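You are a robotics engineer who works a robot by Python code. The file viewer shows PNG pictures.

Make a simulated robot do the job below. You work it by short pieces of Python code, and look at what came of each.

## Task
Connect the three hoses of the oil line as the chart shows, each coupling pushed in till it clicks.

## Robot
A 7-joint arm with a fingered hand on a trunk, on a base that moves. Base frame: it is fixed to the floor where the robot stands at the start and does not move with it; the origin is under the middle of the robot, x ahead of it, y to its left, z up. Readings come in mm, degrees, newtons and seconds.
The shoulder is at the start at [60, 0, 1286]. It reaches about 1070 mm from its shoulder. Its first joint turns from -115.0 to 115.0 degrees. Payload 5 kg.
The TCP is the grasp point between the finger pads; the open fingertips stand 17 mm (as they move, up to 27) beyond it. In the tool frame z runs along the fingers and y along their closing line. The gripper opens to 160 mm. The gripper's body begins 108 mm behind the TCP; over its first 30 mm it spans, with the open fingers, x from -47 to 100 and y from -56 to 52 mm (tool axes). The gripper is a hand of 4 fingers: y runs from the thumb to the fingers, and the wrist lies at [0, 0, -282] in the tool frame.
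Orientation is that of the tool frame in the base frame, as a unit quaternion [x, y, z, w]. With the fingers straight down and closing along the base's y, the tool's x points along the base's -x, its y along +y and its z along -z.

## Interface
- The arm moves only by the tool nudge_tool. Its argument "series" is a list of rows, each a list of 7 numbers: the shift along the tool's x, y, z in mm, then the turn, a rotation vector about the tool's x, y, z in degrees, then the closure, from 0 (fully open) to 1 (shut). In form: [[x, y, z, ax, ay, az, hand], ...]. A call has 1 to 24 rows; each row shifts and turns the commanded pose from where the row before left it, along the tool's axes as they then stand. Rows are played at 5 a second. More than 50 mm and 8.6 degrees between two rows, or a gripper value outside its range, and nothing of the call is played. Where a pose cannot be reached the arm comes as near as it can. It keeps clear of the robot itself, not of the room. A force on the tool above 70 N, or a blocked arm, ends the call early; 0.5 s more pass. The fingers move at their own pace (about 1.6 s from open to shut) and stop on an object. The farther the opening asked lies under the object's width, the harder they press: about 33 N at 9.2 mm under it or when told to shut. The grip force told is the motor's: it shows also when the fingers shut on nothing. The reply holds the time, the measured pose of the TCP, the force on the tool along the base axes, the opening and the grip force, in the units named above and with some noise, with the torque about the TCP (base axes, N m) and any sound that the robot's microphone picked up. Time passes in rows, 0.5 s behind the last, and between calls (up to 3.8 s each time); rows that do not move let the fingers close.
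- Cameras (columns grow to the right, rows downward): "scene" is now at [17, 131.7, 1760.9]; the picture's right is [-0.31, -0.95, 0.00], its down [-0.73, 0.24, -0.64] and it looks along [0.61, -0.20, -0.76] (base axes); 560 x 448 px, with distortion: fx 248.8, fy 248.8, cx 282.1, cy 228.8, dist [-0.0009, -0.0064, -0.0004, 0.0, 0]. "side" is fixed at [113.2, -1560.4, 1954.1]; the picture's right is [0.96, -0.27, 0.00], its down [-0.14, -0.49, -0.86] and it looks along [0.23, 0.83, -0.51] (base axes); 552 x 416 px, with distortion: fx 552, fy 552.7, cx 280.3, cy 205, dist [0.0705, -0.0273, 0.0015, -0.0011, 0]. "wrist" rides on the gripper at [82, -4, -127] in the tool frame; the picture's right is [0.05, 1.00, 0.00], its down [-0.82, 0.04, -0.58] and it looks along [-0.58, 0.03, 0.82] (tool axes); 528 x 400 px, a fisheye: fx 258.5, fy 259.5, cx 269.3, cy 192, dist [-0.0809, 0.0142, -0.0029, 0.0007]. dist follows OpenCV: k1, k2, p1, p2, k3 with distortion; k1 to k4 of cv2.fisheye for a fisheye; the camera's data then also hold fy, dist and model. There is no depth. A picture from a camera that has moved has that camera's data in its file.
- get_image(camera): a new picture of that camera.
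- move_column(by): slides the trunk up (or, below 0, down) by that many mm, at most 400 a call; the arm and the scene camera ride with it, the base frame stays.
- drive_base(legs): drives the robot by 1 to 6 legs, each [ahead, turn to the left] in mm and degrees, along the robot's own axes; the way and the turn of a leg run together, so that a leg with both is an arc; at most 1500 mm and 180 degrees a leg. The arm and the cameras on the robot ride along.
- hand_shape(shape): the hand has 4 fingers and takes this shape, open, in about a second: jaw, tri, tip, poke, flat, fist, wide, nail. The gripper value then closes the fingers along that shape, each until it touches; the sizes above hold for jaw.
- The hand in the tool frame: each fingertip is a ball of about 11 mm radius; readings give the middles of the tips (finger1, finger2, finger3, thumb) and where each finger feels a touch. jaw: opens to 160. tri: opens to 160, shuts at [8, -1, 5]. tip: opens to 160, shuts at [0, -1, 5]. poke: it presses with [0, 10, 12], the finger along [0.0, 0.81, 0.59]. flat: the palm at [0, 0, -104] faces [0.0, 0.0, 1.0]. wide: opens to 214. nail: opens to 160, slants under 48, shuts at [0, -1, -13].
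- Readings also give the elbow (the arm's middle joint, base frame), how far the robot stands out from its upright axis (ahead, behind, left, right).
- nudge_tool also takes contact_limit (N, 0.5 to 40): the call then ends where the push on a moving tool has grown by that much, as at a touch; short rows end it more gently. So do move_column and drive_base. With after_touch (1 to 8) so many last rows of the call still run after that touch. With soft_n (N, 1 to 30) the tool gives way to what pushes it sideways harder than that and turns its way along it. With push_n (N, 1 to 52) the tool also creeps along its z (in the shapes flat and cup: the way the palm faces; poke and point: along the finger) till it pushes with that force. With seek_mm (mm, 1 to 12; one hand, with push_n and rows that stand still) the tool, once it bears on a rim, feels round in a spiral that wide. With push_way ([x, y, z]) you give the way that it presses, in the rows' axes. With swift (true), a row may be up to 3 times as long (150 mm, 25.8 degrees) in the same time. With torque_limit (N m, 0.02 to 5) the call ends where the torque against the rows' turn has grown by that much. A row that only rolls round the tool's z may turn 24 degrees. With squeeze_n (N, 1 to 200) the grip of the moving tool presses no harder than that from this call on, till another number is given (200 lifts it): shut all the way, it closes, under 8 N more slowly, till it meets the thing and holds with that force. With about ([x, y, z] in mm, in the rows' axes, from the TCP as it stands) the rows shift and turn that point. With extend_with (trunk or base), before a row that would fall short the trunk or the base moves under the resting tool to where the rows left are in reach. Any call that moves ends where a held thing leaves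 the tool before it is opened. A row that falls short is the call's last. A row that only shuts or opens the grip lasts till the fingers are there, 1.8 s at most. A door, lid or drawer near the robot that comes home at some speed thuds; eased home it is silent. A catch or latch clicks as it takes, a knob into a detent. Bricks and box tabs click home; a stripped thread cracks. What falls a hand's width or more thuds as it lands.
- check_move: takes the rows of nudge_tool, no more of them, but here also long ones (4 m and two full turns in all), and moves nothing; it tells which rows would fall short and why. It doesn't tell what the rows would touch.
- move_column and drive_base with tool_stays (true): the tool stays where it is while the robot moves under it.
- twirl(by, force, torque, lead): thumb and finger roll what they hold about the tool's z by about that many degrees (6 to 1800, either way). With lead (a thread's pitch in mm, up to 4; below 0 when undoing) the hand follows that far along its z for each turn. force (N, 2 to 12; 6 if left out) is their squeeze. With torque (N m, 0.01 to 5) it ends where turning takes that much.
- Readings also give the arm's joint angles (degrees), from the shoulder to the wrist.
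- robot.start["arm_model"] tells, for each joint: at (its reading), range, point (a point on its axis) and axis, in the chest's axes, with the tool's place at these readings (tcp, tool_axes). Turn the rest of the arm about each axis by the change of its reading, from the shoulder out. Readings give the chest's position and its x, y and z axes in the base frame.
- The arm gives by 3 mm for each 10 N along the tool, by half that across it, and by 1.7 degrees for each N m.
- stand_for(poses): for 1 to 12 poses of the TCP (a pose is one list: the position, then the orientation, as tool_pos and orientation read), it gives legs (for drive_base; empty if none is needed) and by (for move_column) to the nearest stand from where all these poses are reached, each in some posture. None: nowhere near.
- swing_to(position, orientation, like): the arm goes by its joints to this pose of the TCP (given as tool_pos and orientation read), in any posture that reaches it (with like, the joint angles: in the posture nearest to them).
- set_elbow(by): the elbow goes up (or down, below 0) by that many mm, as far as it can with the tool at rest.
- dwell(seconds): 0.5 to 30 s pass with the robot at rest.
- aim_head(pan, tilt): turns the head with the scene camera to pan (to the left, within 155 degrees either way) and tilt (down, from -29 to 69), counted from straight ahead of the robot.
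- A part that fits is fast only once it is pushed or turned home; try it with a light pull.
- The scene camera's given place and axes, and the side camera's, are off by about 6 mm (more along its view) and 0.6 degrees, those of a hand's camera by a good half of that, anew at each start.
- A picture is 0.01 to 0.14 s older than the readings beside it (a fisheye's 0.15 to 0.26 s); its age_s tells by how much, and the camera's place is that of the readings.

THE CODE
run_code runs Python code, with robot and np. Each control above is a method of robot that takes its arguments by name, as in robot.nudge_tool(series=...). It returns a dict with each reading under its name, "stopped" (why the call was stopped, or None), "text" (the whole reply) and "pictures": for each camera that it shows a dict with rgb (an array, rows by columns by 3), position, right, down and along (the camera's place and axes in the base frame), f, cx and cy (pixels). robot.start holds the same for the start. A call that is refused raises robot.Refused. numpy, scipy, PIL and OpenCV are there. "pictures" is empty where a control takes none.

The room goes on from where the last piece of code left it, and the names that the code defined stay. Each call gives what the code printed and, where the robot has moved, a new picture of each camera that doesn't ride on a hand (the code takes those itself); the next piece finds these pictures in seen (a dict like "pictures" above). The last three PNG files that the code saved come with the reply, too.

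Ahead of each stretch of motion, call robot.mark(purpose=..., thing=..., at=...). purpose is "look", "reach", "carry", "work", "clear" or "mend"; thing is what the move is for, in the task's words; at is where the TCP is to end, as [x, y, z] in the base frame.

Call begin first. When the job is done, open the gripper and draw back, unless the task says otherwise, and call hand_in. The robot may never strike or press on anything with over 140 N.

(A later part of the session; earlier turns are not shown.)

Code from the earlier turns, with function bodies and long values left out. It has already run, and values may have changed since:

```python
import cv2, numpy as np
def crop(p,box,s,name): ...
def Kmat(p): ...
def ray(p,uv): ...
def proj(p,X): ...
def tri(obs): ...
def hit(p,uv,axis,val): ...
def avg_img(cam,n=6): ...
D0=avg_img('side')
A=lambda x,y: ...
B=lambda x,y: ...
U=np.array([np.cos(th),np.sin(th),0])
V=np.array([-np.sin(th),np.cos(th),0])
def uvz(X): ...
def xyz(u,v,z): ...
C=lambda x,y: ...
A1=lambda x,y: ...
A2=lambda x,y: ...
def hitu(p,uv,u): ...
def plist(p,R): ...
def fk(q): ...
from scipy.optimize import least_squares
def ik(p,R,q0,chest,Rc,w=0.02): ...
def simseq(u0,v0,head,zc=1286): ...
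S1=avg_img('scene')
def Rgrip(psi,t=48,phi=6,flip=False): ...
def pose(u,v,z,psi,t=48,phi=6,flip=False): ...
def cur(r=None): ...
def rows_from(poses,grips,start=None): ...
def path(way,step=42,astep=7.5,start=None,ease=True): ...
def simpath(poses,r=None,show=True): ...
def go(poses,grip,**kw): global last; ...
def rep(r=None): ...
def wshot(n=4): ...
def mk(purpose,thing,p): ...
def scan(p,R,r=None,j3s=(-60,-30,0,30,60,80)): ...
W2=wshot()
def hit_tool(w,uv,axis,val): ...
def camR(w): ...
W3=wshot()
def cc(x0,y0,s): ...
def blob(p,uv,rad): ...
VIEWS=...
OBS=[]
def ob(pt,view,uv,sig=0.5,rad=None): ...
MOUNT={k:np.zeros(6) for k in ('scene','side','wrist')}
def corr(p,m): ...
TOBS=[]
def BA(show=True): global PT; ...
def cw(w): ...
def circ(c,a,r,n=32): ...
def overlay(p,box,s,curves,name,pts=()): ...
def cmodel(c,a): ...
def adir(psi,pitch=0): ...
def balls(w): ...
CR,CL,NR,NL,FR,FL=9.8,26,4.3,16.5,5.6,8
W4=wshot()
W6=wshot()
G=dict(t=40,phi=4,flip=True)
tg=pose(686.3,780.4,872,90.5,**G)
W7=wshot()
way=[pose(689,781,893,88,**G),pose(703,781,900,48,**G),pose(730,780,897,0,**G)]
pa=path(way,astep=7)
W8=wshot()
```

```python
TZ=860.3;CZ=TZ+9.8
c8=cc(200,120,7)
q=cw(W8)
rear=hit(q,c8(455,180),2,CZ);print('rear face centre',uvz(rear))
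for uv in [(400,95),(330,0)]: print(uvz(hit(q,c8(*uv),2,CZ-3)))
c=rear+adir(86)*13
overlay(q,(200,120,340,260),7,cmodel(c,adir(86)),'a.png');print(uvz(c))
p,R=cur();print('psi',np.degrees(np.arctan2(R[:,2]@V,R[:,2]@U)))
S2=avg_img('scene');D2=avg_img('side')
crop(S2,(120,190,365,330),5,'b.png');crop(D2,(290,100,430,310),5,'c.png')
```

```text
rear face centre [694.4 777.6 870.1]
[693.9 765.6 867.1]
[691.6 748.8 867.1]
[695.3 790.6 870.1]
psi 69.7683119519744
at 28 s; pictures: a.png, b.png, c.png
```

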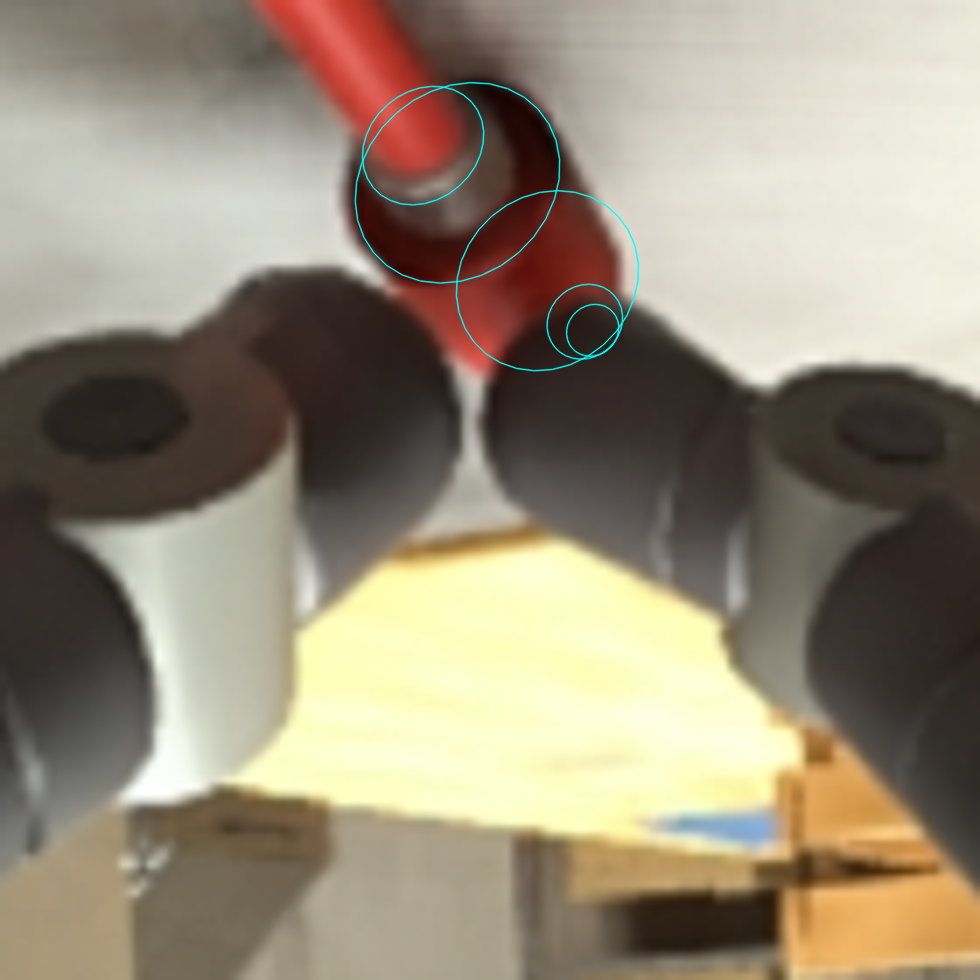

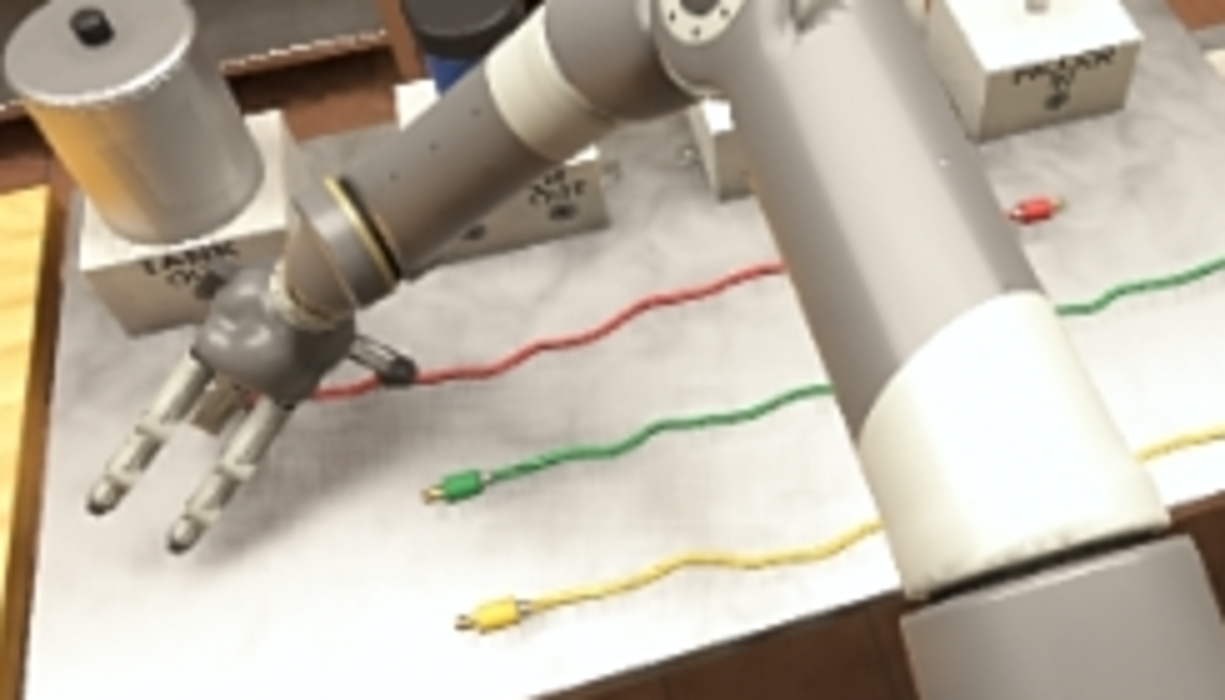

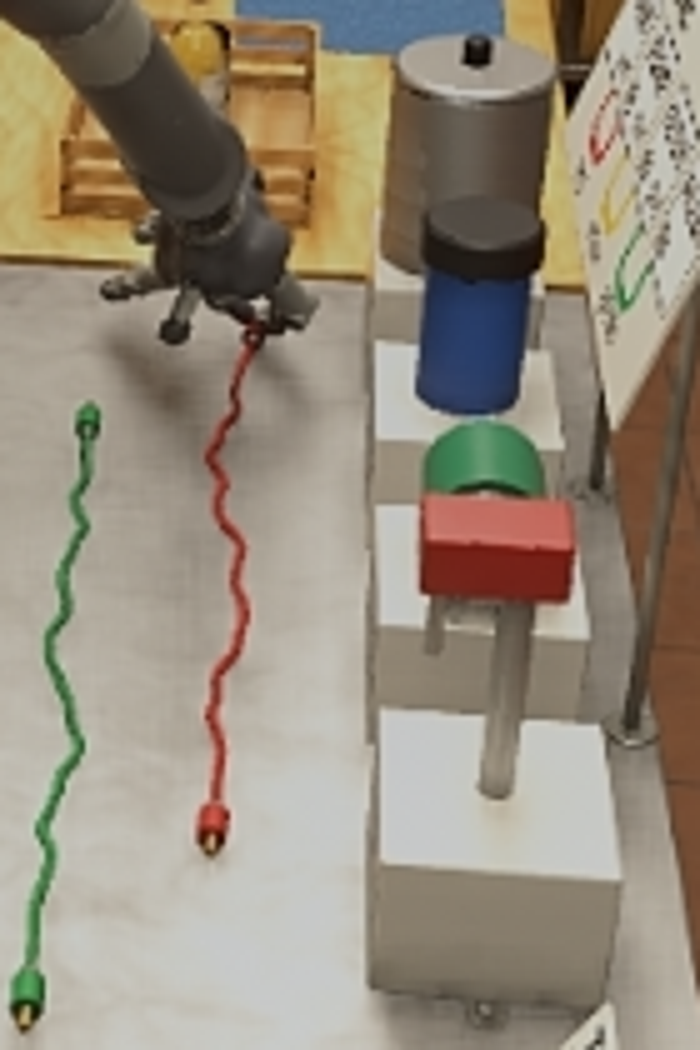

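```python
G=dict(t=22,phi=3,flip=True)
mk('mend','red hose, left coupling',pose(695,788,872,83,**G)[0])
pa=path([pose(668,780,912,83,**G)],step=25,astep=7);print(len(pa))
go(pa,np.linspace(0.9,0.5,len(pa)));rep()
last=robot.hand_shape(shape='nail');rep()
pa=path([pose(695,785,900,83,**G)],step=8)
go(pa,np.linspace(0.2,0.81,len(pa)));rep()
W9=wshot();overlay(cw(W9),(170,100,370,260),5,cmodel(xyz(695.5,790,CZ),adir(83))+balls(W9),'a.png');
```

```text
6
t 29.6 stopped None | pinch [667.8 780.7 910.6] F(uvz) [-0.4 -0.8  0.2] w 76.6 gf 0.1
  tips [[30.2, 125.6, -15.3], [0.1, 49.1, 6.7], [-29.9, 125.9, -14.9], [-0.3, -50.2, 3.4]] q [-4.9, 69.3, 39.8, 75.5, -38.9, 41.2, -141.0]
   wrist_torque: [0.02, 0.0, 0.02]
   joints allow a turn about the tool's z of: [360.0, -40.0]
t 30.5 stopped None | pinch [667.4 779.7 911.7] F(uvz) [-0.4 -0.1  0.2] w 158.9 gf 0.1
  tips [[30.2, 125.6, -15.3], [0.2, 89.8, 6.2], [-29.9, 125.9, -14.9], [0.5, -90.6, 5.3]] q [-5.0, 69.3, 39.8, 75.5, -38.8, 41.2, -140.9]
   wrist_torque: [-0.02, 0.02, 0.0]
t 32.2 stopped None | pinch [695.  786.2 898.4] F(uvz) [ 0.7 -0.3 -0.4] w 67.0 gf 0.0
  tips [[30.2, 125.6, -15.3], [-0.6, 33.1, -10.8], [-29.9, 125.9, -14.9], [-0.1, -53.8, 4.5]] q [-6.7, 73.6, 39.8, 67.1, -39.3, 45.5, -144.6]
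   wrist_torque: [0.01, -0.01, -0.02]
   joints allow a turn about the tool's z of: [360.0, -30.0]
at 32 s; pictures: scene, side, a.png
```

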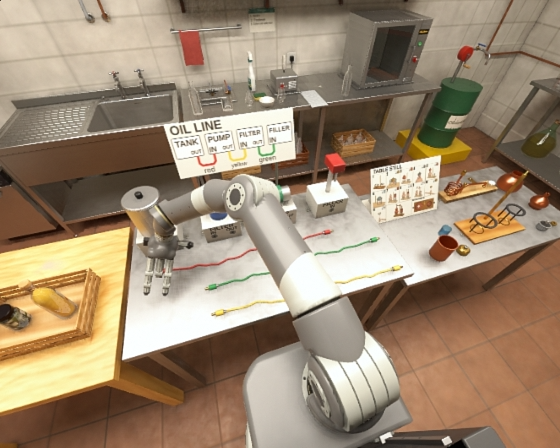

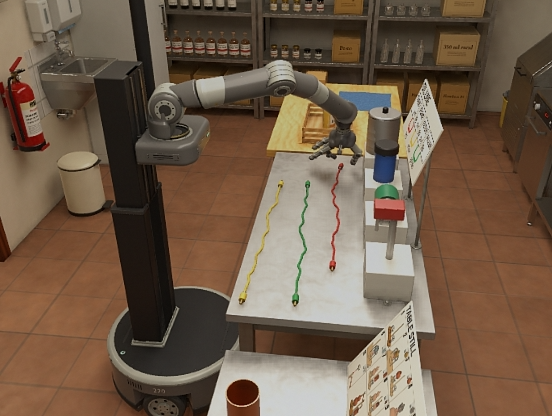

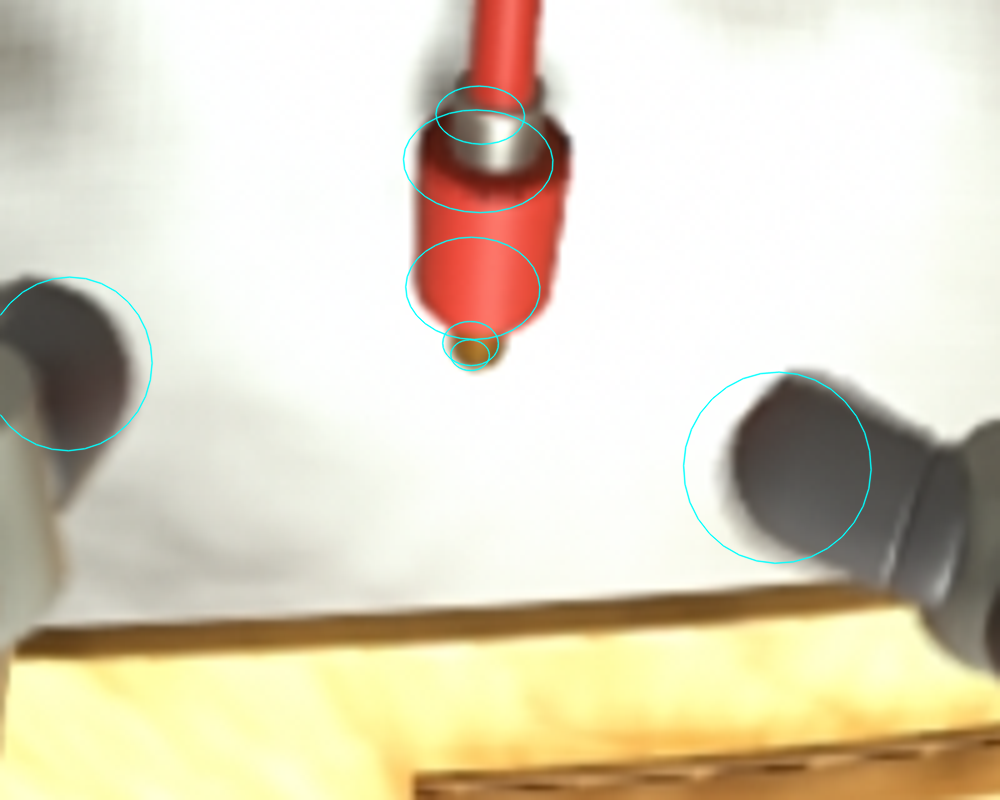

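```python
last=robot.dwell(seconds=0.5);rep()
W9=wshot();overlay(cw(W9),(170,100,370,260),5,cmodel(xyz(695.5,790,CZ),adir(83))+balls(W9),'a.png');crop(W9,(0,0,528,400),2,'b.png')
```

```text
t 33.4 stopped None | pinch [695.  786.2 898.4] F(uvz) [-1.  -1.5  0.6] w 31.2 gf 0.1
  tips [[30.2, 125.6, -15.3], [0.6, 25.8, -11.9], [-29.9, 124.3, -15.6], [0.1, -29.4, -14.2]] q [-6.7, 73.6, 39.8, 67.1, -39.3, 45.4, -144.6]
   mean force: [0.06, 0.09, 0.25]
   wrist_torque: [-0.01, 0.03, 0.01]
at 33 s; pictures: scene, side, a.png, b.png
```

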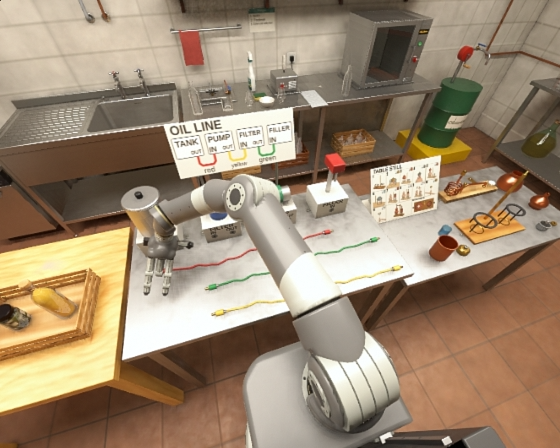

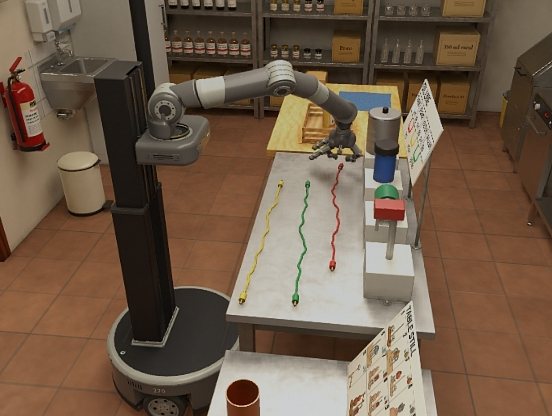

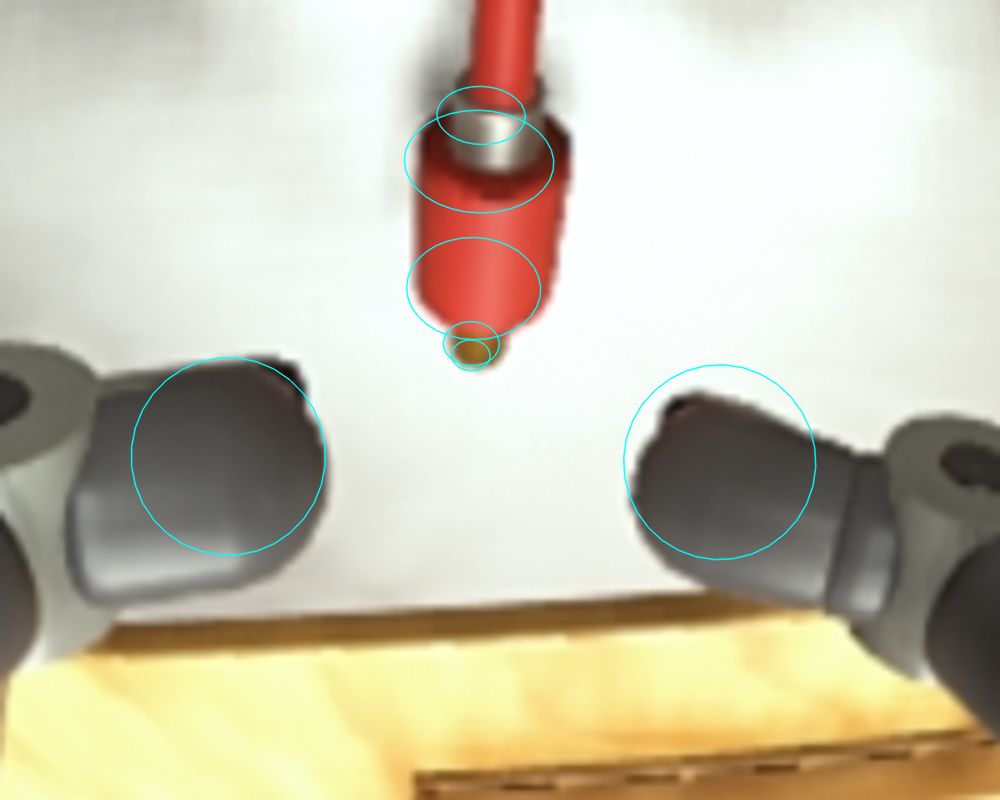

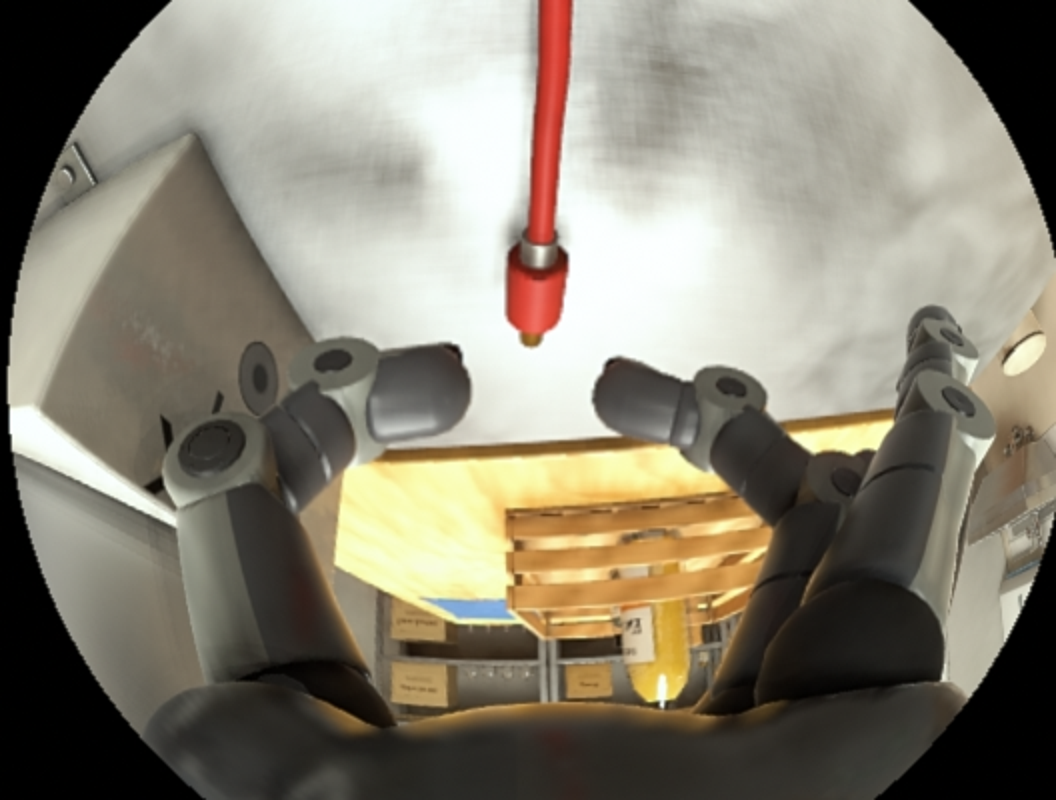

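```python
from scipy.optimize import minimize
from scipy.ndimage import gaussian_filter,map_coordinates
def sat(w):
    a=w['rgb'].astype(float);return (a.max(2)-a.min(2))/(a.max(2)+15)
def sil(q,parts,x0,y0,wd,ht,ss=6):
    m=np.zeros((ht*ss,wd*ss),np.uint8)
    for pts in parts:
        uv=(proj(q,pts)-[x0,y0]+.5)*ss-.5
        h=cv2.convexHull(np.round(uv*16).astype(np.int32));cv2.fillConvexPoly(m,h,255,cv2.LINE_AA,4)
    return cv2.resize(m,(wd,ht),interpolation=cv2.INTER_AREA)/255.
def cparts(c,a):
    return [np.r_[circ(c-a*CL/2,a,CR),circ(c+a*CL/2,a,CR)],np.r_[circ(c+a*CL/2,a,NR),circ(c+a*(CL/2+NL-2.5),a,NR),circ(c+a*(CL/2+NL),a,NR*.55)]]
def fitc(w,u,v,psi,z=None,show='a.png'):
    z=CZ if z is None else z;q=cw(w);S=np.clip((sat(w)-0.12)/0.33,0,1)
    x=np.array([u,v,psi],float)
    for it,sg in enumerate((2.5,1.0,0.6)):
        c=xyz(x[0],x[1],z);a=adir(x[2]);uv=proj(q,np.vstack(cparts(c,a)));m=14 if it==0 else 7
        x0,y0=np.maximum(np.floor(uv.min(0)).astype(int)-m,0);x1,y1=np.minimum(np.ceil(uv.max(0)).astype(int)+m,[528,400]);wd,ht=x1-x0,y1-y0
        ign=sil(q,[np.r_[circ(c-a*CL/2,a,FR+1.5),circ(c-a*45,a,FR+3)]],x0,y0,wd,ht)>0.05
        T=gaussian_filter(S[y0:y1,x0:x1],sg)
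        def f(x): return ((gaussian_filter(sil(q,cparts(xyz(x[0],x[1],z),adir(x[2])),x0,y0,wd,ht),np.hypot(sg,.6))-T)**2)[~ign].sum()
        x=minimize(f,x,method='Nelder-Mead',options=dict(initial_simplex=np.vstack([x,x+np.diag([2,2,4])]),xatol=.05,fatol=.01)).x
    if show:
        cx,cy=proj(q,xyz(x[0],x[1],z)).astype(int);overlay(q,(cx-55,cy-55,cx+55,cy+55),8,cmodel(xyz(x[0],x[1],z),adir(x[2])),show)
    return x
print(fitc(W9,694,790,83))
for w in (W3,W4): print(fitc(w,690,783,90,show=None))
print(fitc(W2,565,601,93,show='b.png'))
crop(W9,(0,50,180,270),5,'c.png')
for n,uv,x in [('thumb DIP',(331,360),11),('thumb PIP',(213,447),13),('f2 DIP',(730,388),10),('f2 PIP',(843,480),12),('f1 DIP',(950,338),40),('f1 PIP',(957,401),42)]:
    print(n,hit_tool(W9,C(*uv),0,x))
```

```text
[693.7 789.2  81.7]
[690.5 788.8  90.2]
[689.7 788.4  90.1]
[565.4 600.8  92.8]
thumb DIP [ 11.  -55.6 -20.9]
thumb PIP [ 13.  -72.9 -60. ]
f2 DIP [ 10.   50.  -24.6]
f2 PIP [ 12.   68.3 -61.6]
f1 DIP [ 40.  111.  -38.9]
f1 PIP [ 42.   81.3 -71.4]
at 33 s; pictures: a.png, b.png, c.png
```

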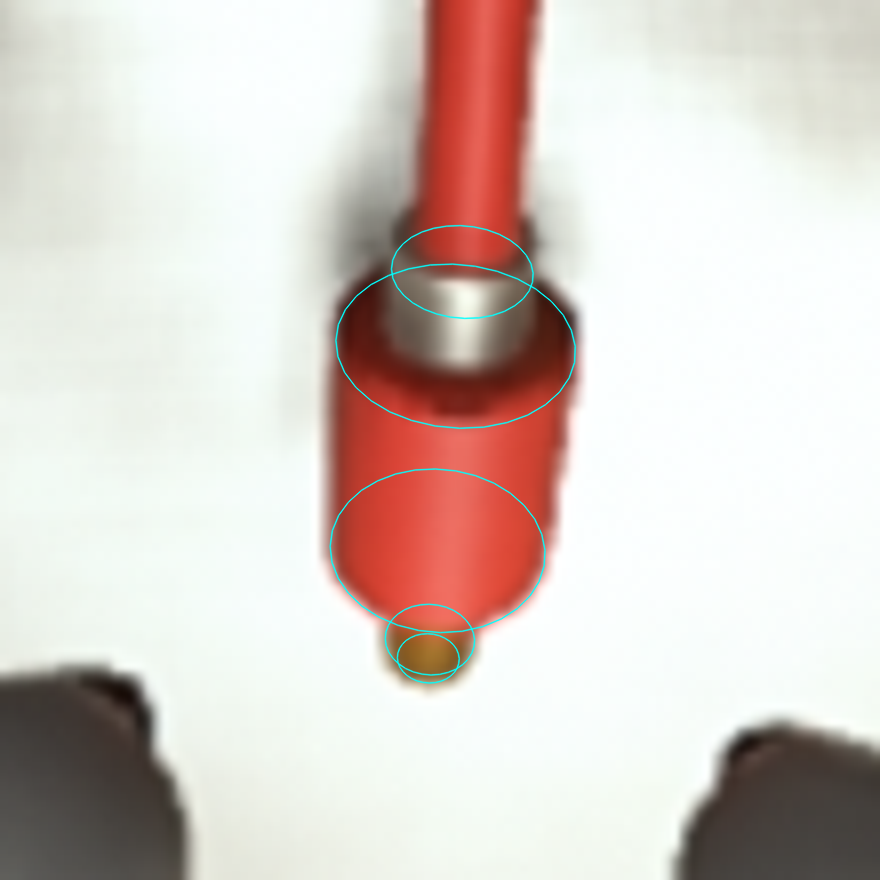

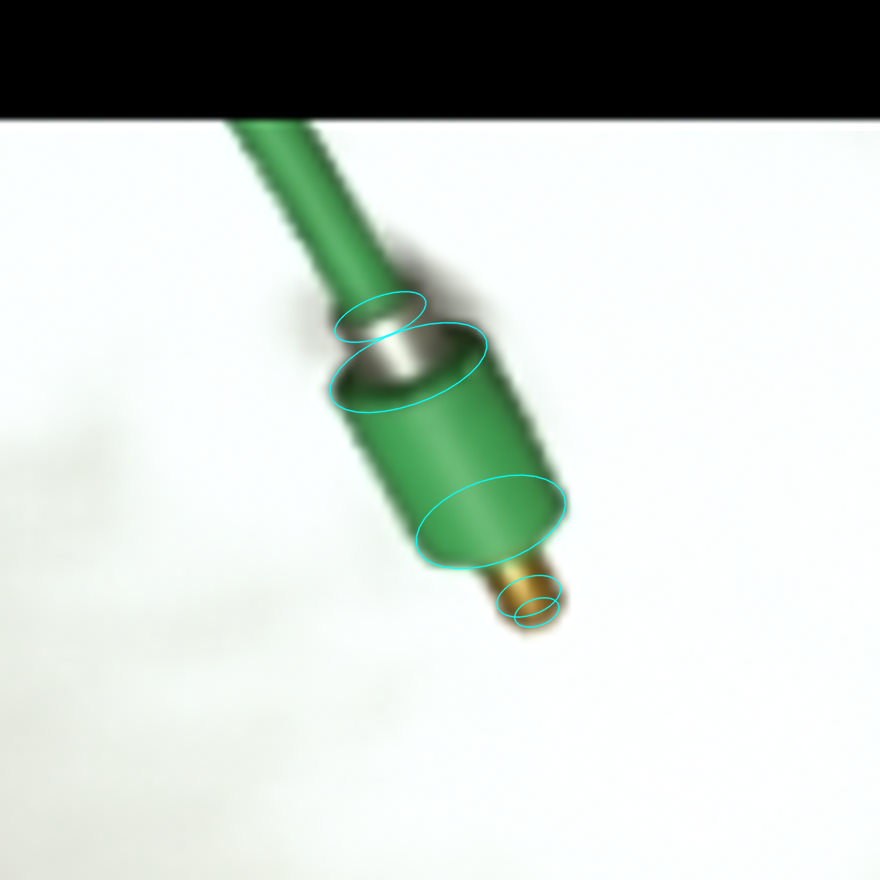

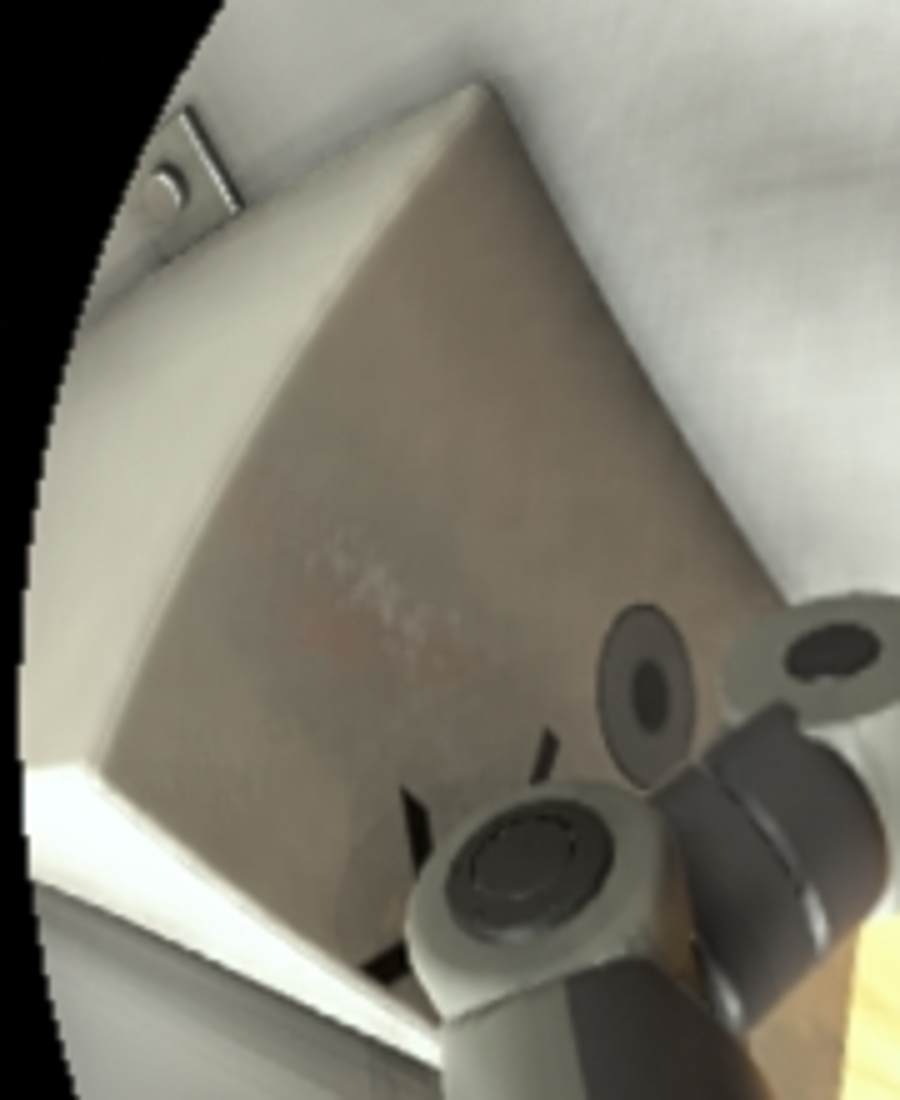

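```python
VIEWS['W9']=(W9,'wrist');VIEWS['W4']=(W4,'wrist');VIEWS['W8']=(W8,'wrist')
c9=cc(0,50,5)
ob('tankOUT','W9',c9(646,698),0.3);ob('tankBR','W9',c9(482,80),0.7);ob('tankTR','W9',c9(92,768),0.7)
ob('tankTR','W3',C(101,448),0.8);ob('tankTR','W8',C(156,581),0.8);ob('tankBR','W8',C(175,278),0.7);ob('tankTR','S0',A1(405,170),0.7)
OBS[:]=[o for o in OBS if not(o[0]=='redL' and o[1]=='W3') and not (o[0]=='grnL' and o[1]=='W2')]
ob('redL','W3',proj(cw(W3),xyz(690.5,788.8,CZ)),0.4);ob('redL','W4',proj(cw(W4),xyz(689.7,788.4,CZ)),0.4);ob('grnL','W2',proj(cw(W2),xyz(565.4,600.8,CZ)),0.4)
BA()
print(fitc(W9,694,790,83,show=None))
```

```text
cost 18.766600925466552 232
{'scene': [1.75, 0.15, -0.01, 0.08, 0.15, 0.04], 'side': [-0.43, -0.04, 0.38, -0.23, -0.2, -0.09], 'wrist': [-0.45, 1.8, -0.04, -0.12, 0.17, -0.05]}
fillBL [792.4  80.1 868. ] [('S0', 0.4), ('W0', 0.7), ('W1', 0.3), ('S1', 0.5)]
fillBR [794.1 -76.9 866.5] [('S0', 0.7), ('D0', 0.3), ('W0', 0.2), ('W1', 0.4), ('S1', 0.3)]
fillIN [793.3   1.6 902.7] [('S0', 0.1), ('S1', 0.1), ('W1', 0.2), ('W0', 0.2)]
filtBL [799.5 603.6 860. ] [('W2', 0.1), ('S0', 0.2), ('S1', 0.5)]
filtIN [789.1 561.7 906.6] [('S0', 0.2), ('S1', 0.2), ('W2', 0.1)]
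filtOUT [791.9 482.8 905.5] [('S0', 0.4), ('S1', 0.3), ('W1', 0.2), ('W2', 0.1)]
filtTL [793.1 602.3 962.8] [('W2', 0.1), ('S0', 0.4), ('S1', 0.1)]
grnL [566.2 602.6 870.9] [('S0', 0.8), ('D0', 0.7), ('S1', 0.6), ('W2', 0.1)]
grnR [ 589.1 -119.4  875.5] [('S0', 0.3), ('D0', 0.2), ('W0', 0.2)]
pumpIN [792.3 302.3 904. ] [('S0', 0.1), ('S1', 0.2), ('W1', 0.2)]
pumpOUT [793.4 222.3 903. ] [('W0', 0.0), ('S0', 0.2), ('S1', 0.1), ('W1', 0.1)]
redL [690.6 786.7 873.1] [('S0', 0.4), ('S1', 0.3), ('D0', 0.3), ('W2', 0.6), ('W3', 0.3), ('W4', 0.2)]
redR [691.1  61.2 875.5] [('S0', 0.2), ('D0', 0.2), ('W0', 0.1), ('S1', 0.2), ('W1', 0.3)]
tableFR [ 396.  -196.6  862.6] [('S0', 0.6), ('D0', 0.2), ('W0', 0.1)]
tankBL [789.2 859.5 868.4] [('W3', 0.3), ('S0', 0.6), ('S1', 0.6)]
tankBR [791.6 703.9 867.4] [('W3', 0.6), ('S0', 0.6), ('S1', 0.9), ('W2', 0.6), ('W9', 0.7), ('W8', 0.5)]
tankOUT [790.9 783.6 904.8] [('S0', 0.1), ('S1', 0.2), ('W3', 0.1), ('W9', 0.1)]
tankTR [788.3 703.5 963.3] [('W9', 0.4), ('W3', 0.7), ('W8', 0.8), ('S0', 1.1)]
yelL [454.4 591.8 873.1] [('S0', 0.3), ('D0', 0.3), ('S1', 0.4)]
yelR [ 431.9 -132.2  876.7] [('S0', 0.5), ('D0', 0.2), ('W0', 0.2)]
[694.4 792.2  81.7]
at 33 s; pictures: none, as the robot has not moved
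```

```python
CZ=872.7;x=fitc(W9,694,790,83,show=None);print(x)
PIN=np.array([0.3,-1.6,-13.0])
G=dict(t=20,phi=2,flip=True)
def gpos(x,back=3): 
    return x[0]-back*np.cos(np.radians(x[2])),x[1]-back*np.sin(np.radians(x[2]))
gu,gv=gpos(x);gps=x[2]
rep()
pa=path([pose(gu,gv,884,gps,**G)],step=18)
go(pa,0.81);rep()
go([pose(gu,gv,z,gps,**G) for z in (879,876,874,872,870)],0.81,contact_limit=5);rep()
W10=wshot();overlay(cw(W10),(180,110,360,250),6,cmodel(xyz(x[0],x[1],CZ),adir(x[2]))+balls(W10),'a.png');
```

```text
[694.2 789.1  81.8]
t 33.4 stopped None | pinch [695.3 779.1 915.3] F(uvz) [-1.  -1.5  0.6] w 31.2 gf 0.1
  tips [[30.2, 125.6, -15.3], [0.6, 25.8, -11.9], [-29.9, 124.3, -15.6], [0.1, -29.4, -14.2]] q [-6.7, 73.6, 39.8, 67.1, -39.3, 45.4, -144.6]
   mean force: [0.06, 0.09, 0.25]
   wrist_torque: [-0.01, 0.03, 0.01]
t 34.5 stopped None | pinch [693.8 785.9 885.1] F(uvz) [-0.2  0.6 -0.8] w 31.1 gf 0.1
  tips [[30.2, 125.6, -15.3], [0.1, 25.2, -11.5], [-30.1, 123.4, -14.1], [0.5, -27.6, -13.8]] q [-9.9, 76.1, 37.1, 64.5, -40.3, 44.1, -141.6]
   wrist_torque: [0.01, -0.02, 0.02]
   joints allow a turn about the tool's z of: [360.0, -40.0]
t 36.3 stopped stopped in row 5: the force on the tool changed by as much as was asked; the commanded pose now lies on the row's line, as far along as the tool got | pinch [695.7 786.6 873.4] F(uvz) [-0.4 -0.9  2.1] w 29.6 gf 0.1
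  tips [[30.2, 125.6, -15.3], [0.1, 25.2, -11.5], [-30.1, 123.4, -14.1], [0.5, -27.6, -13.8]] q [-10.0, 77.6, 37.3, 63.2, -40.4, 43.8, -142.5]
   wrist_torque: [-0.04, 0.03, 0.02]
   touch: [[34.2, 125.3, -6.1], -, -, [8.9, -20.6, -1.7]]
   joints allow a turn about the tool's z of: [360.0, -40.0]
   stopped in row 5: the force on the tool changed by as much as was asked; the commanded pose now lies on the row's line, as far along as the tool got
at 36 s; pictures: scene, side, a.png
```

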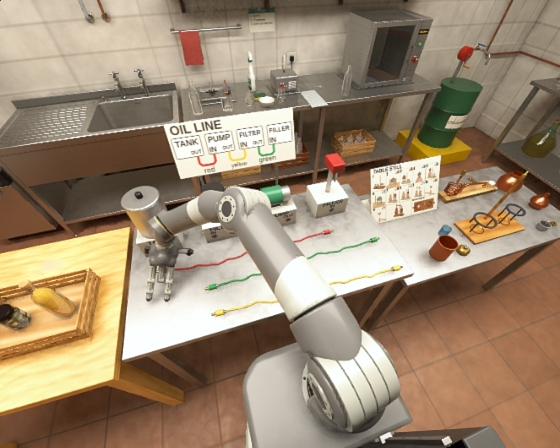

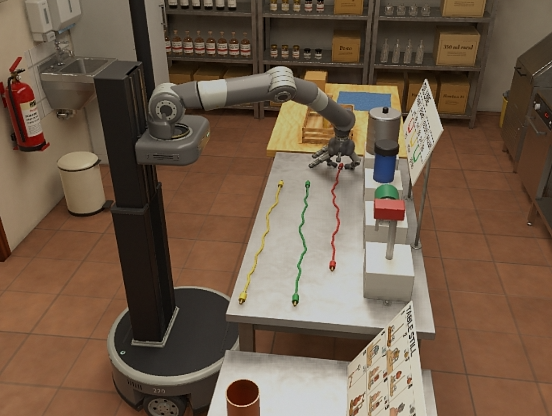

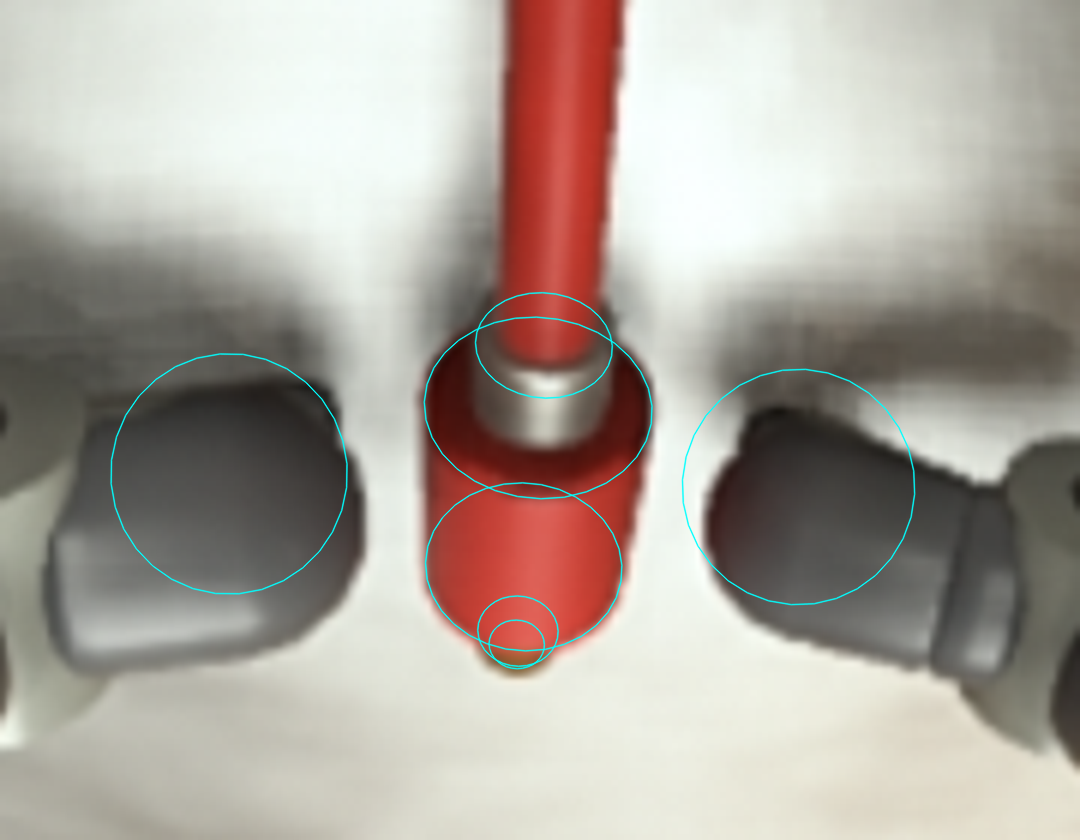

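```python
p,R=W10['tool']
c10=cc(180,110,6)
print('nail corner px',(proj(cw(W10),p+R@np.array([8.9,-20.6,-1.7]))-[180,110]+.5)*6,(proj(W10,p+R@np.array([8.9,-20.6,-1.7]))-[180,110]+.5)*6)
tg=pose(gu+0.5,gv-0.5,872.3,gps,**G)
go([tg,tg,tg],1.0,squeeze_n=20);rep()
W11=wshot();overlay(W11,(180,110,360,250),6,balls(W11),'a.png');
```

```text
nail corner px [317.1 330.5] [316.6 352.8]
t 37.4 stopped None | pinch [692.5 785.8 872.7] F(uvz) [0.7 1.1 4.1] w 15.2 gf 20.1
  tips [[30.2, 125.6, -15.3], [-0.7, 15.7, -11.7], [-29.8, 123.0, -13.7], [0.2, -22.0, -16.2]] q [-9.9, 77.3, 37.0, 64.1, -40.3, 43.1, -141.5]
   mean force: [1.29, -0.77, 4.04]
   wrist_torque: [0.07, 0.3, 0.0]
   touch: [[32.5, 123.9, -6.0], [-0.8, 7.6, -11.4], -, [2.0, -13.0, -11.4]]
   joints allow a turn about the tool's z of: [360.0, -40.0]
at 37 s; pictures: scene, side, a.png
```

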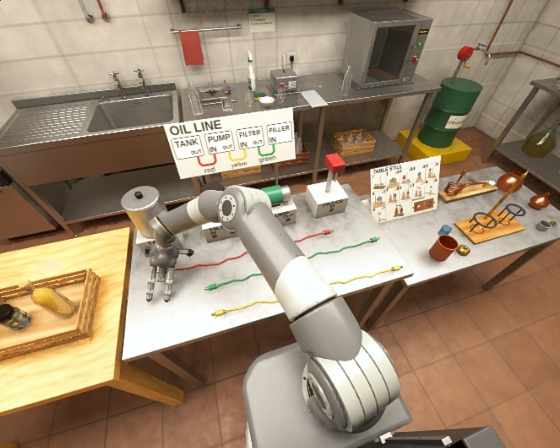

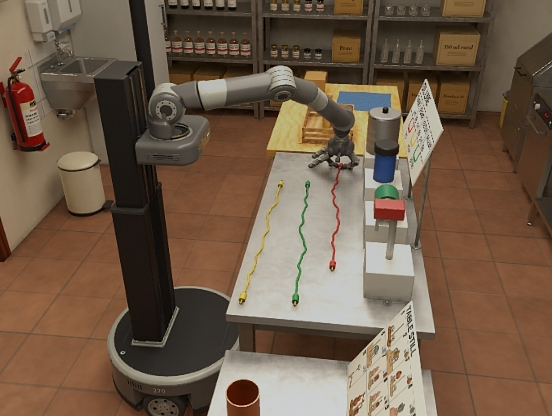

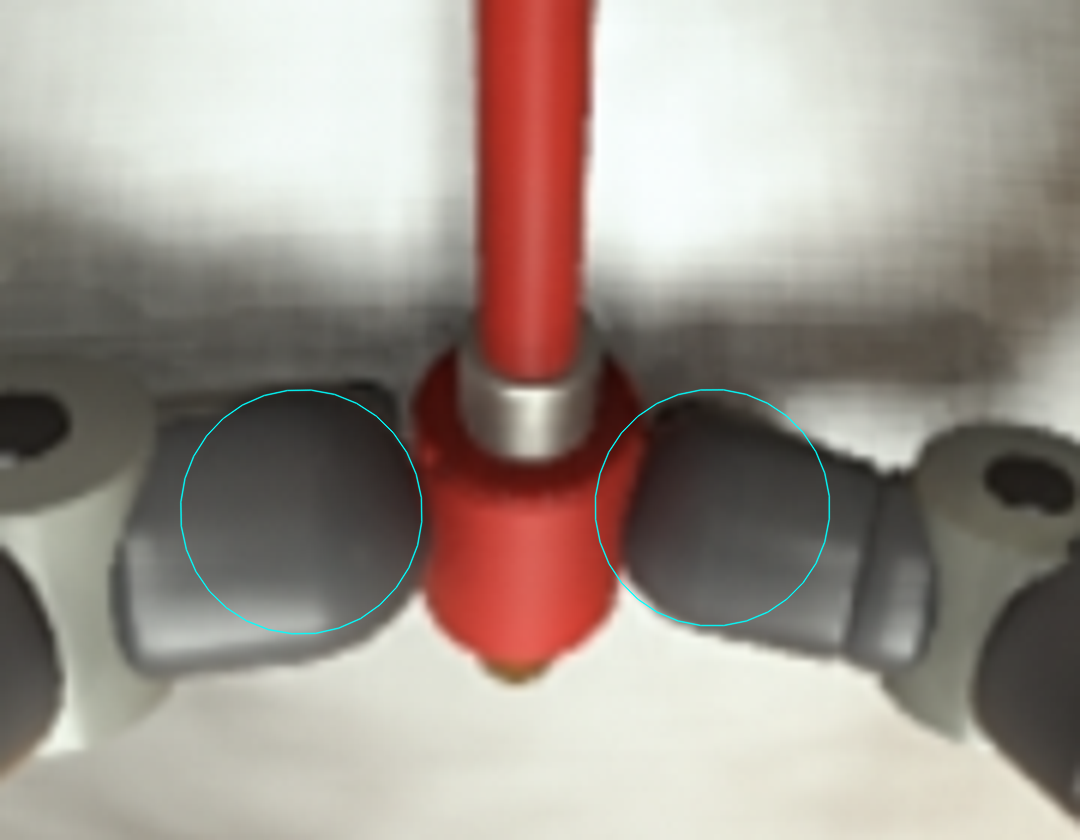

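```python
ZPRI={n:(869.7,0.5) for n in ('redL','redR','grnL','grnR','yelL','yelR')}
ZPRI.update({n:(860.5,2.0) for n in ('fillBL','fillBR','filtBL','tankBL','tankBR','tableFR')})
PORTN=['tankOUT','filtIN','filtOUT','pumpIN','pumpOUT','fillIN']
def BA(show=True):
    global PT
    names=sorted({o[0] for o in OBS});vs=list(VIEWS)
    X0=[PT[n] if n in PT else tri([(VIEWS[v][0],uv) for pt,v,uv,s in OBS if pt==n])[0] for n in names]
    byv={v:[o for o in OBS if o[1]==v] for v in vs}
    def unpack(x):
        return {k:x[6*i:6*i+6] for i,k in enumerate(MOUNT)},{v:x[18+6*i:24+6*i] for i,v in enumerate(vs)},{n:x[18+6*len(vs)+3*i:][:3] for i,n in enumerate(names)}
    def f(x):
        M,E,Pn=unpack(x);res=[]
        for v in vs:
            p,k=VIEWS[v];oo=byv[v]
            if oo: res.append(((proj(corr(p,M[k]+E[v]),[Pn[o[0]] for o in oo])-[o[2] for o in oo])/np.array([o[3] for o in oo])[:,None]).ravel())
        for X,w,uv,s in TOBS: res.append((proj(corr(w,M['wrist']),X)-uv)/s)
        for k in M: res.append(M[k]/(np.r_[[2.5]*3,[.3]*3] if k=='wrist' else np.r_[[4]*3,[.45]*3]))
        for v in vs: res.append(E[v]/(np.r_[[1.5]*3,[.15]*3] if v in('S0','W0') else np.r_[[.4]*3,[.05]*3]))
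        res.append([(Pn[n][2]-z)/s for n,(z,s) in ZPRI.items()])
        PP=np.array([uvz(Pn[n]) for n in PORTN]);res.append((PP[:,2]-PP[:,2].mean())/0.4)
        res.append((PP[:,0]-np.polyval(np.polyfit(PP[:,1],PP[:,0],1),PP[:,1]))/0.5)
        return np.concatenate(res)
    s=least_squares(f,np.r_[np.concatenate(list(MOUNT.values())),np.zeros(6*len(vs)),np.ravel(X0)],loss='soft_l1',f_scale=2,x_scale='jac',max_nfev=25)
    M,E,PT=unpack(s.x);MOUNT.update(M)
    if show:
        print('cost',s.cost,len(s.fun));print({k:np.round(m,2).tolist() for k,m in M.items()})
        for n in names:
            if show==2 or n in PORTN: print(n,uvz(PT[n]),[(v,round(float(np.linalg.norm(proj(corr(VIEWS[v][0],M[VIEWS[v][1]]+E[v]),PT[n])-uv)),1)) for pt,v,uv,sg in OBS if pt==n])
def tob(w,Xt,uv,s): 
    p,R=w['tool'];TOBS.append((p+R@np.array(Xt,float),w,np.array(uv),s))
TOBS.clear()
tob(W10,[8.9,-20.6,-1.7],c10(320,380),2.0)
tob(W11,[0.2,-22,-16.2],c10(305,525),2.0);tob(W11,[-0.7,15.7,-11.7],c10(715,525),2.0)
BA(2);CZ=869.7
```

```text
cost 28.745688585353466 262
{'scene': [2.25, 0.82, 0.94, -0.02, 0.2, 0.11], 'side': [-0.67, 2.42, -1.71, -0.27, -0.21, -0.01], 'wrist': [-0.56, -1.94, 0.69, -0.13, 0.08, 0.05]}
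fillBL [793.8  78.9 861.4] [('S0', 0.5), ('W0', 0.7), ('W1', 0.4), ('S1', 0.6)]
fillBR [793.9 -78.6 861.4] [('S0', 0.7), ('D0', 0.2), ('W0', 0.4), ('W1', 0.3), ('S1', 0.5)]
fillIN [790.7  -0.  900.7] [('S0', 0.1), ('S1', 0.2), ('W1', 0.4), ('W0', 0.1)]
filtBL [794.8 600.4 860.1] [('W2', 0.3), ('S0', 0.2), ('S1', 0.7)]
filtIN [791.2 561.5 900.7] [('S0', 0.2), ('S1', 0.2), ('W2', 0.1)]
filtOUT [791.5 481.8 901.1] [('S0', 0.2), ('S1', 0.2), ('W1', 0.3), ('W2', 0.3)]
filtTL [793.7 601.6 958.3] [('W2', 0.1), ('S0', 0.3), ('S1', 0.1)]
grnL [565.5 600.5 869.6] [('S0', 1.0), ('D0', 0.2), ('S1', 1.0), ('W2', 0.2)]
grnR [ 588.7 -120.3  869.8] [('S0', 0.5), ('D0', 0.3), ('W0', 0.1)]
pumpIN [791.  301.  900.8] [('S0', 0.1), ('S1', 0.2), ('W1', 0.2)]
pumpOUT [791.  220.6 900.8] [('W0', 0.2), ('S0', 0.2), ('S1', 0.1), ('W1', 0.0)]
redL [690.9 785.7 869.6] [('S0', 0.3), ('S1', 0.2), ('D0', 0.5), ('W2', 0.6), ('W3', 0.3), ('W4', 0.2)]
redR [691.1  60.2 869.8] [('S0', 0.3), ('D0', 0.4), ('W0', 0.3), ('S1', 0.4), ('W1', 0.2)]
tableFR [ 394.1 -197.9  859.5] [('S0', 0.6), ('D0', 0.4), ('W0', 0.3)]
tankBL [790.8 861.4 862.8] [('W3', 0.3), ('S0', 0.7), ('S1', 0.9)]
tankBR [792.2 703.4 862.8] [('W3', 0.8), ('S0', 0.7), ('S1', 0.9), ('W2', 0.6), ('W9', 1.2), ('W8', 0.3)]
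tankOUT [791.3 783.1 900.7] [('S0', 0.1), ('S1', 0.2), ('W3', 0.1), ('W9', 0.1)]
tankTR [788.6 702.7 959.3] [('W9', 0.7), ('W3', 0.9), ('W8', 1.0), ('S0', 1.1)]
yelL [453.9 591.3 869.7] [('S0', 0.4), ('D0', 0.3), ('S1', 0.3)]
yelR [ 430.9 -132.8  869.8] [('S0', 0.8), ('D0', 0.5), ('W0', 0.2)]
at 37 s; pictures: none, as the robot has not moved
```

```python
def chain(pts,n=4):
    pts=np.array(pts,float);return np.vstack([np.linspace(pts[i],pts[i+1],n,endpoint=False) for i in range(len(pts)-1)]+[pts[-1:]])
def handmodel(sq=False,op=0):
    d={}
    d['thumb']=chain([(0,-22-op,-15,12),(0,-48-op,-21,14),(0,-69-op*.5,-59,16),(0,-45,-108,16)])
    d['f2']=chain([(0,16+op,-12,9.5),(0,41+op,-24,12),(0,63+op*.6,-60,14),(0,37,-104,14)])
    for n,x in(('f1',30),('f3',-30)):
        d[n]=chain([(x,107,0,9),(x,94,-26,12),(x,72,-64,14),(x,37,-104,14)] if sq else [(x,124,-14,9),(x,109,-37,12),(x,80,-70,14),(x,37,-104,14)])
    d['body']=np.array([(x,y,z,20) for x in(-29,0,29) for y in(-36,0,32) for z in(-126,-150)],float)
    d['cam']=np.array([(85,y,-125,18) for y in(-10,5)]+[(60,0,-140,12)],float)
    d['block']=np.array([(-62,y,-155,16) for y in(-8,8)],float)
    d['wrist']=chain([(0,0,-180,38),(0,0,-282,50)])
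    return d
def dbox(P,lo,hi):
    q=np.maximum(np.array(lo)-P,P-np.array(hi));return np.linalg.norm(np.maximum(q,0),axis=1)+np.minimum(q.max(1),0)
def dcyl(P,c,r,z0,z1):
    q=np.stack([np.hypot(P[:,0]-c[0],P[:,1]-c[1])-r,np.maximum(z0-P[:,2],P[:,2]-z1)],1);return np.linalg.norm(np.maximum(q,0),axis=1)+np.minimum(q.max(1),0)
ENV={'table':lambda P:P[:,2]-860}
for n,v in (('tank',782),('filter',521.5),('pump',261),('filler',0)): ENV[n]=lambda P,v=v:dbox(P,(791,v-80,860),(931,v+80,960))
ENV['tankcyl']=lambda P:dcyl(P,(862,782),64,960,1150)
ENV['filtcyl']=lambda P:np.minimum(dcyl(P,(862,521.5),38,960,1100),dcyl(P,(862,521.5),43,1070,1110))
ENV['motor']=lambda P:dbox(P,(822,200,960),(902,322,1045))
ENV['fillhead']=lambda P:np.minimum(dbox(P,(800,-28,1060),(890,28,1165)),dcyl(P,(862,0),10,960,1120))
def clear(p,R,sq=False,op=0,k=4,skip=()):
    out=[]
    for n,S in handmodel(sq,op).items():
        X=p+S[:,:3]@R.T;P=np.stack([X@U,X@V,X[:,2]],1)
        for e,f in ENV.items():
            if e not in skip: out.append((round(float((f(P)-S[:,3]).min()),1),n,e))
    return sorted(out)[:k]
for phi in (25,30,35,40):
    for sq in (False,True): print(phi,sq,clear(*pose(775,783,900.7,0,20,phi,True),sq,k=5))
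# check the env model on the pictures
Sq=corr(S1,MOUNT['scene']);Dq=corr(D0,MOUNT['side'])
def vc(c,r,z): t=np.linspace(0,2*np.pi,33);return np.array([xyz(c[0]+r*np.cos(a),c[1]+r*np.sin(a),z) for a in t])
def bx(lo,hi): return [np.array([xyz(u,v,z) for u,v in((lo[0],lo[1]),(hi[0],lo[1]),(hi[0],hi[1]),(lo[0],hi[1]),(lo[0],lo[1]))]) for z in(lo[2],hi[2])]
cur_=[vc((862,782),64,960),vc((862,782),64,1135),vc((862,521.5),38,960),vc((862,521.5),43,1105)]+bx((822,200,960),(902,322,1045))+bx((800,-28,1110),(890,28,1165))
overlay(Sq,(115,145,360,265),5,cur_,'a.png');overlay(Dq,(350,95,430,305),5,cur_,'b.png');
```

```text
25 False [(4.4, 'thumb', 'tank'), (5.9, 'f2', 'tank'), (6.8, 'f3', 'tank'), (8.6, 'f3', 'tankcyl'), (14.0, 'thumb', 'table')]
25 True [(-10.4, 'f3', 'tank'), (4.4, 'thumb', 'tank'), (5.9, 'f2', 'tank'), (7.0, 'f3', 'tankcyl'), (14.0, 'thumb', 'table')]
30 False [(4.4, 'thumb', 'tank'), (5.9, 'f2', 'tank'), (6.9, 'f3', 'tankcyl'), (10.1, 'thumb', 'table'), (11.3, 'f3', 'tank')]
30 True [(-6.9, 'f3', 'tank'), (4.4, 'thumb', 'tank'), (4.7, 'f3', 'tankcyl'), (5.9, 'f2', 'tank'), (10.1, 'thumb', 'table')]
35 False [(4.4, 'thumb', 'tank'), (4.9, 'f3', 'tankcyl'), (5.9, 'f2', 'tank'), (6.3, 'thumb', 'table'), (14.5, 'body', 'tank')]
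35 True [(-3.1, 'f3', 'tank'), (2.9, 'f3', 'tankcyl'), (4.4, 'thumb', 'tank'), (5.9, 'f2', 'tank'), (6.3, 'thumb', 'table')]
40 False [(2.7, 'thumb', 'table'), (3.2, 'f3', 'tankcyl'), (4.4, 'thumb', 'tank'), (5.9, 'f2', 'tank'), (14.6, 'body', 'tank')]
40 True [(0.5, 'f3', 'tankcyl'), (1.6, 'f3', 'tank'), (2.7, 'thumb', 'table'), (4.4, 'thumb', 'tank'), (5.9, 'f2', 'tank')]
at 37 s; pictures: a.png, b.png
```

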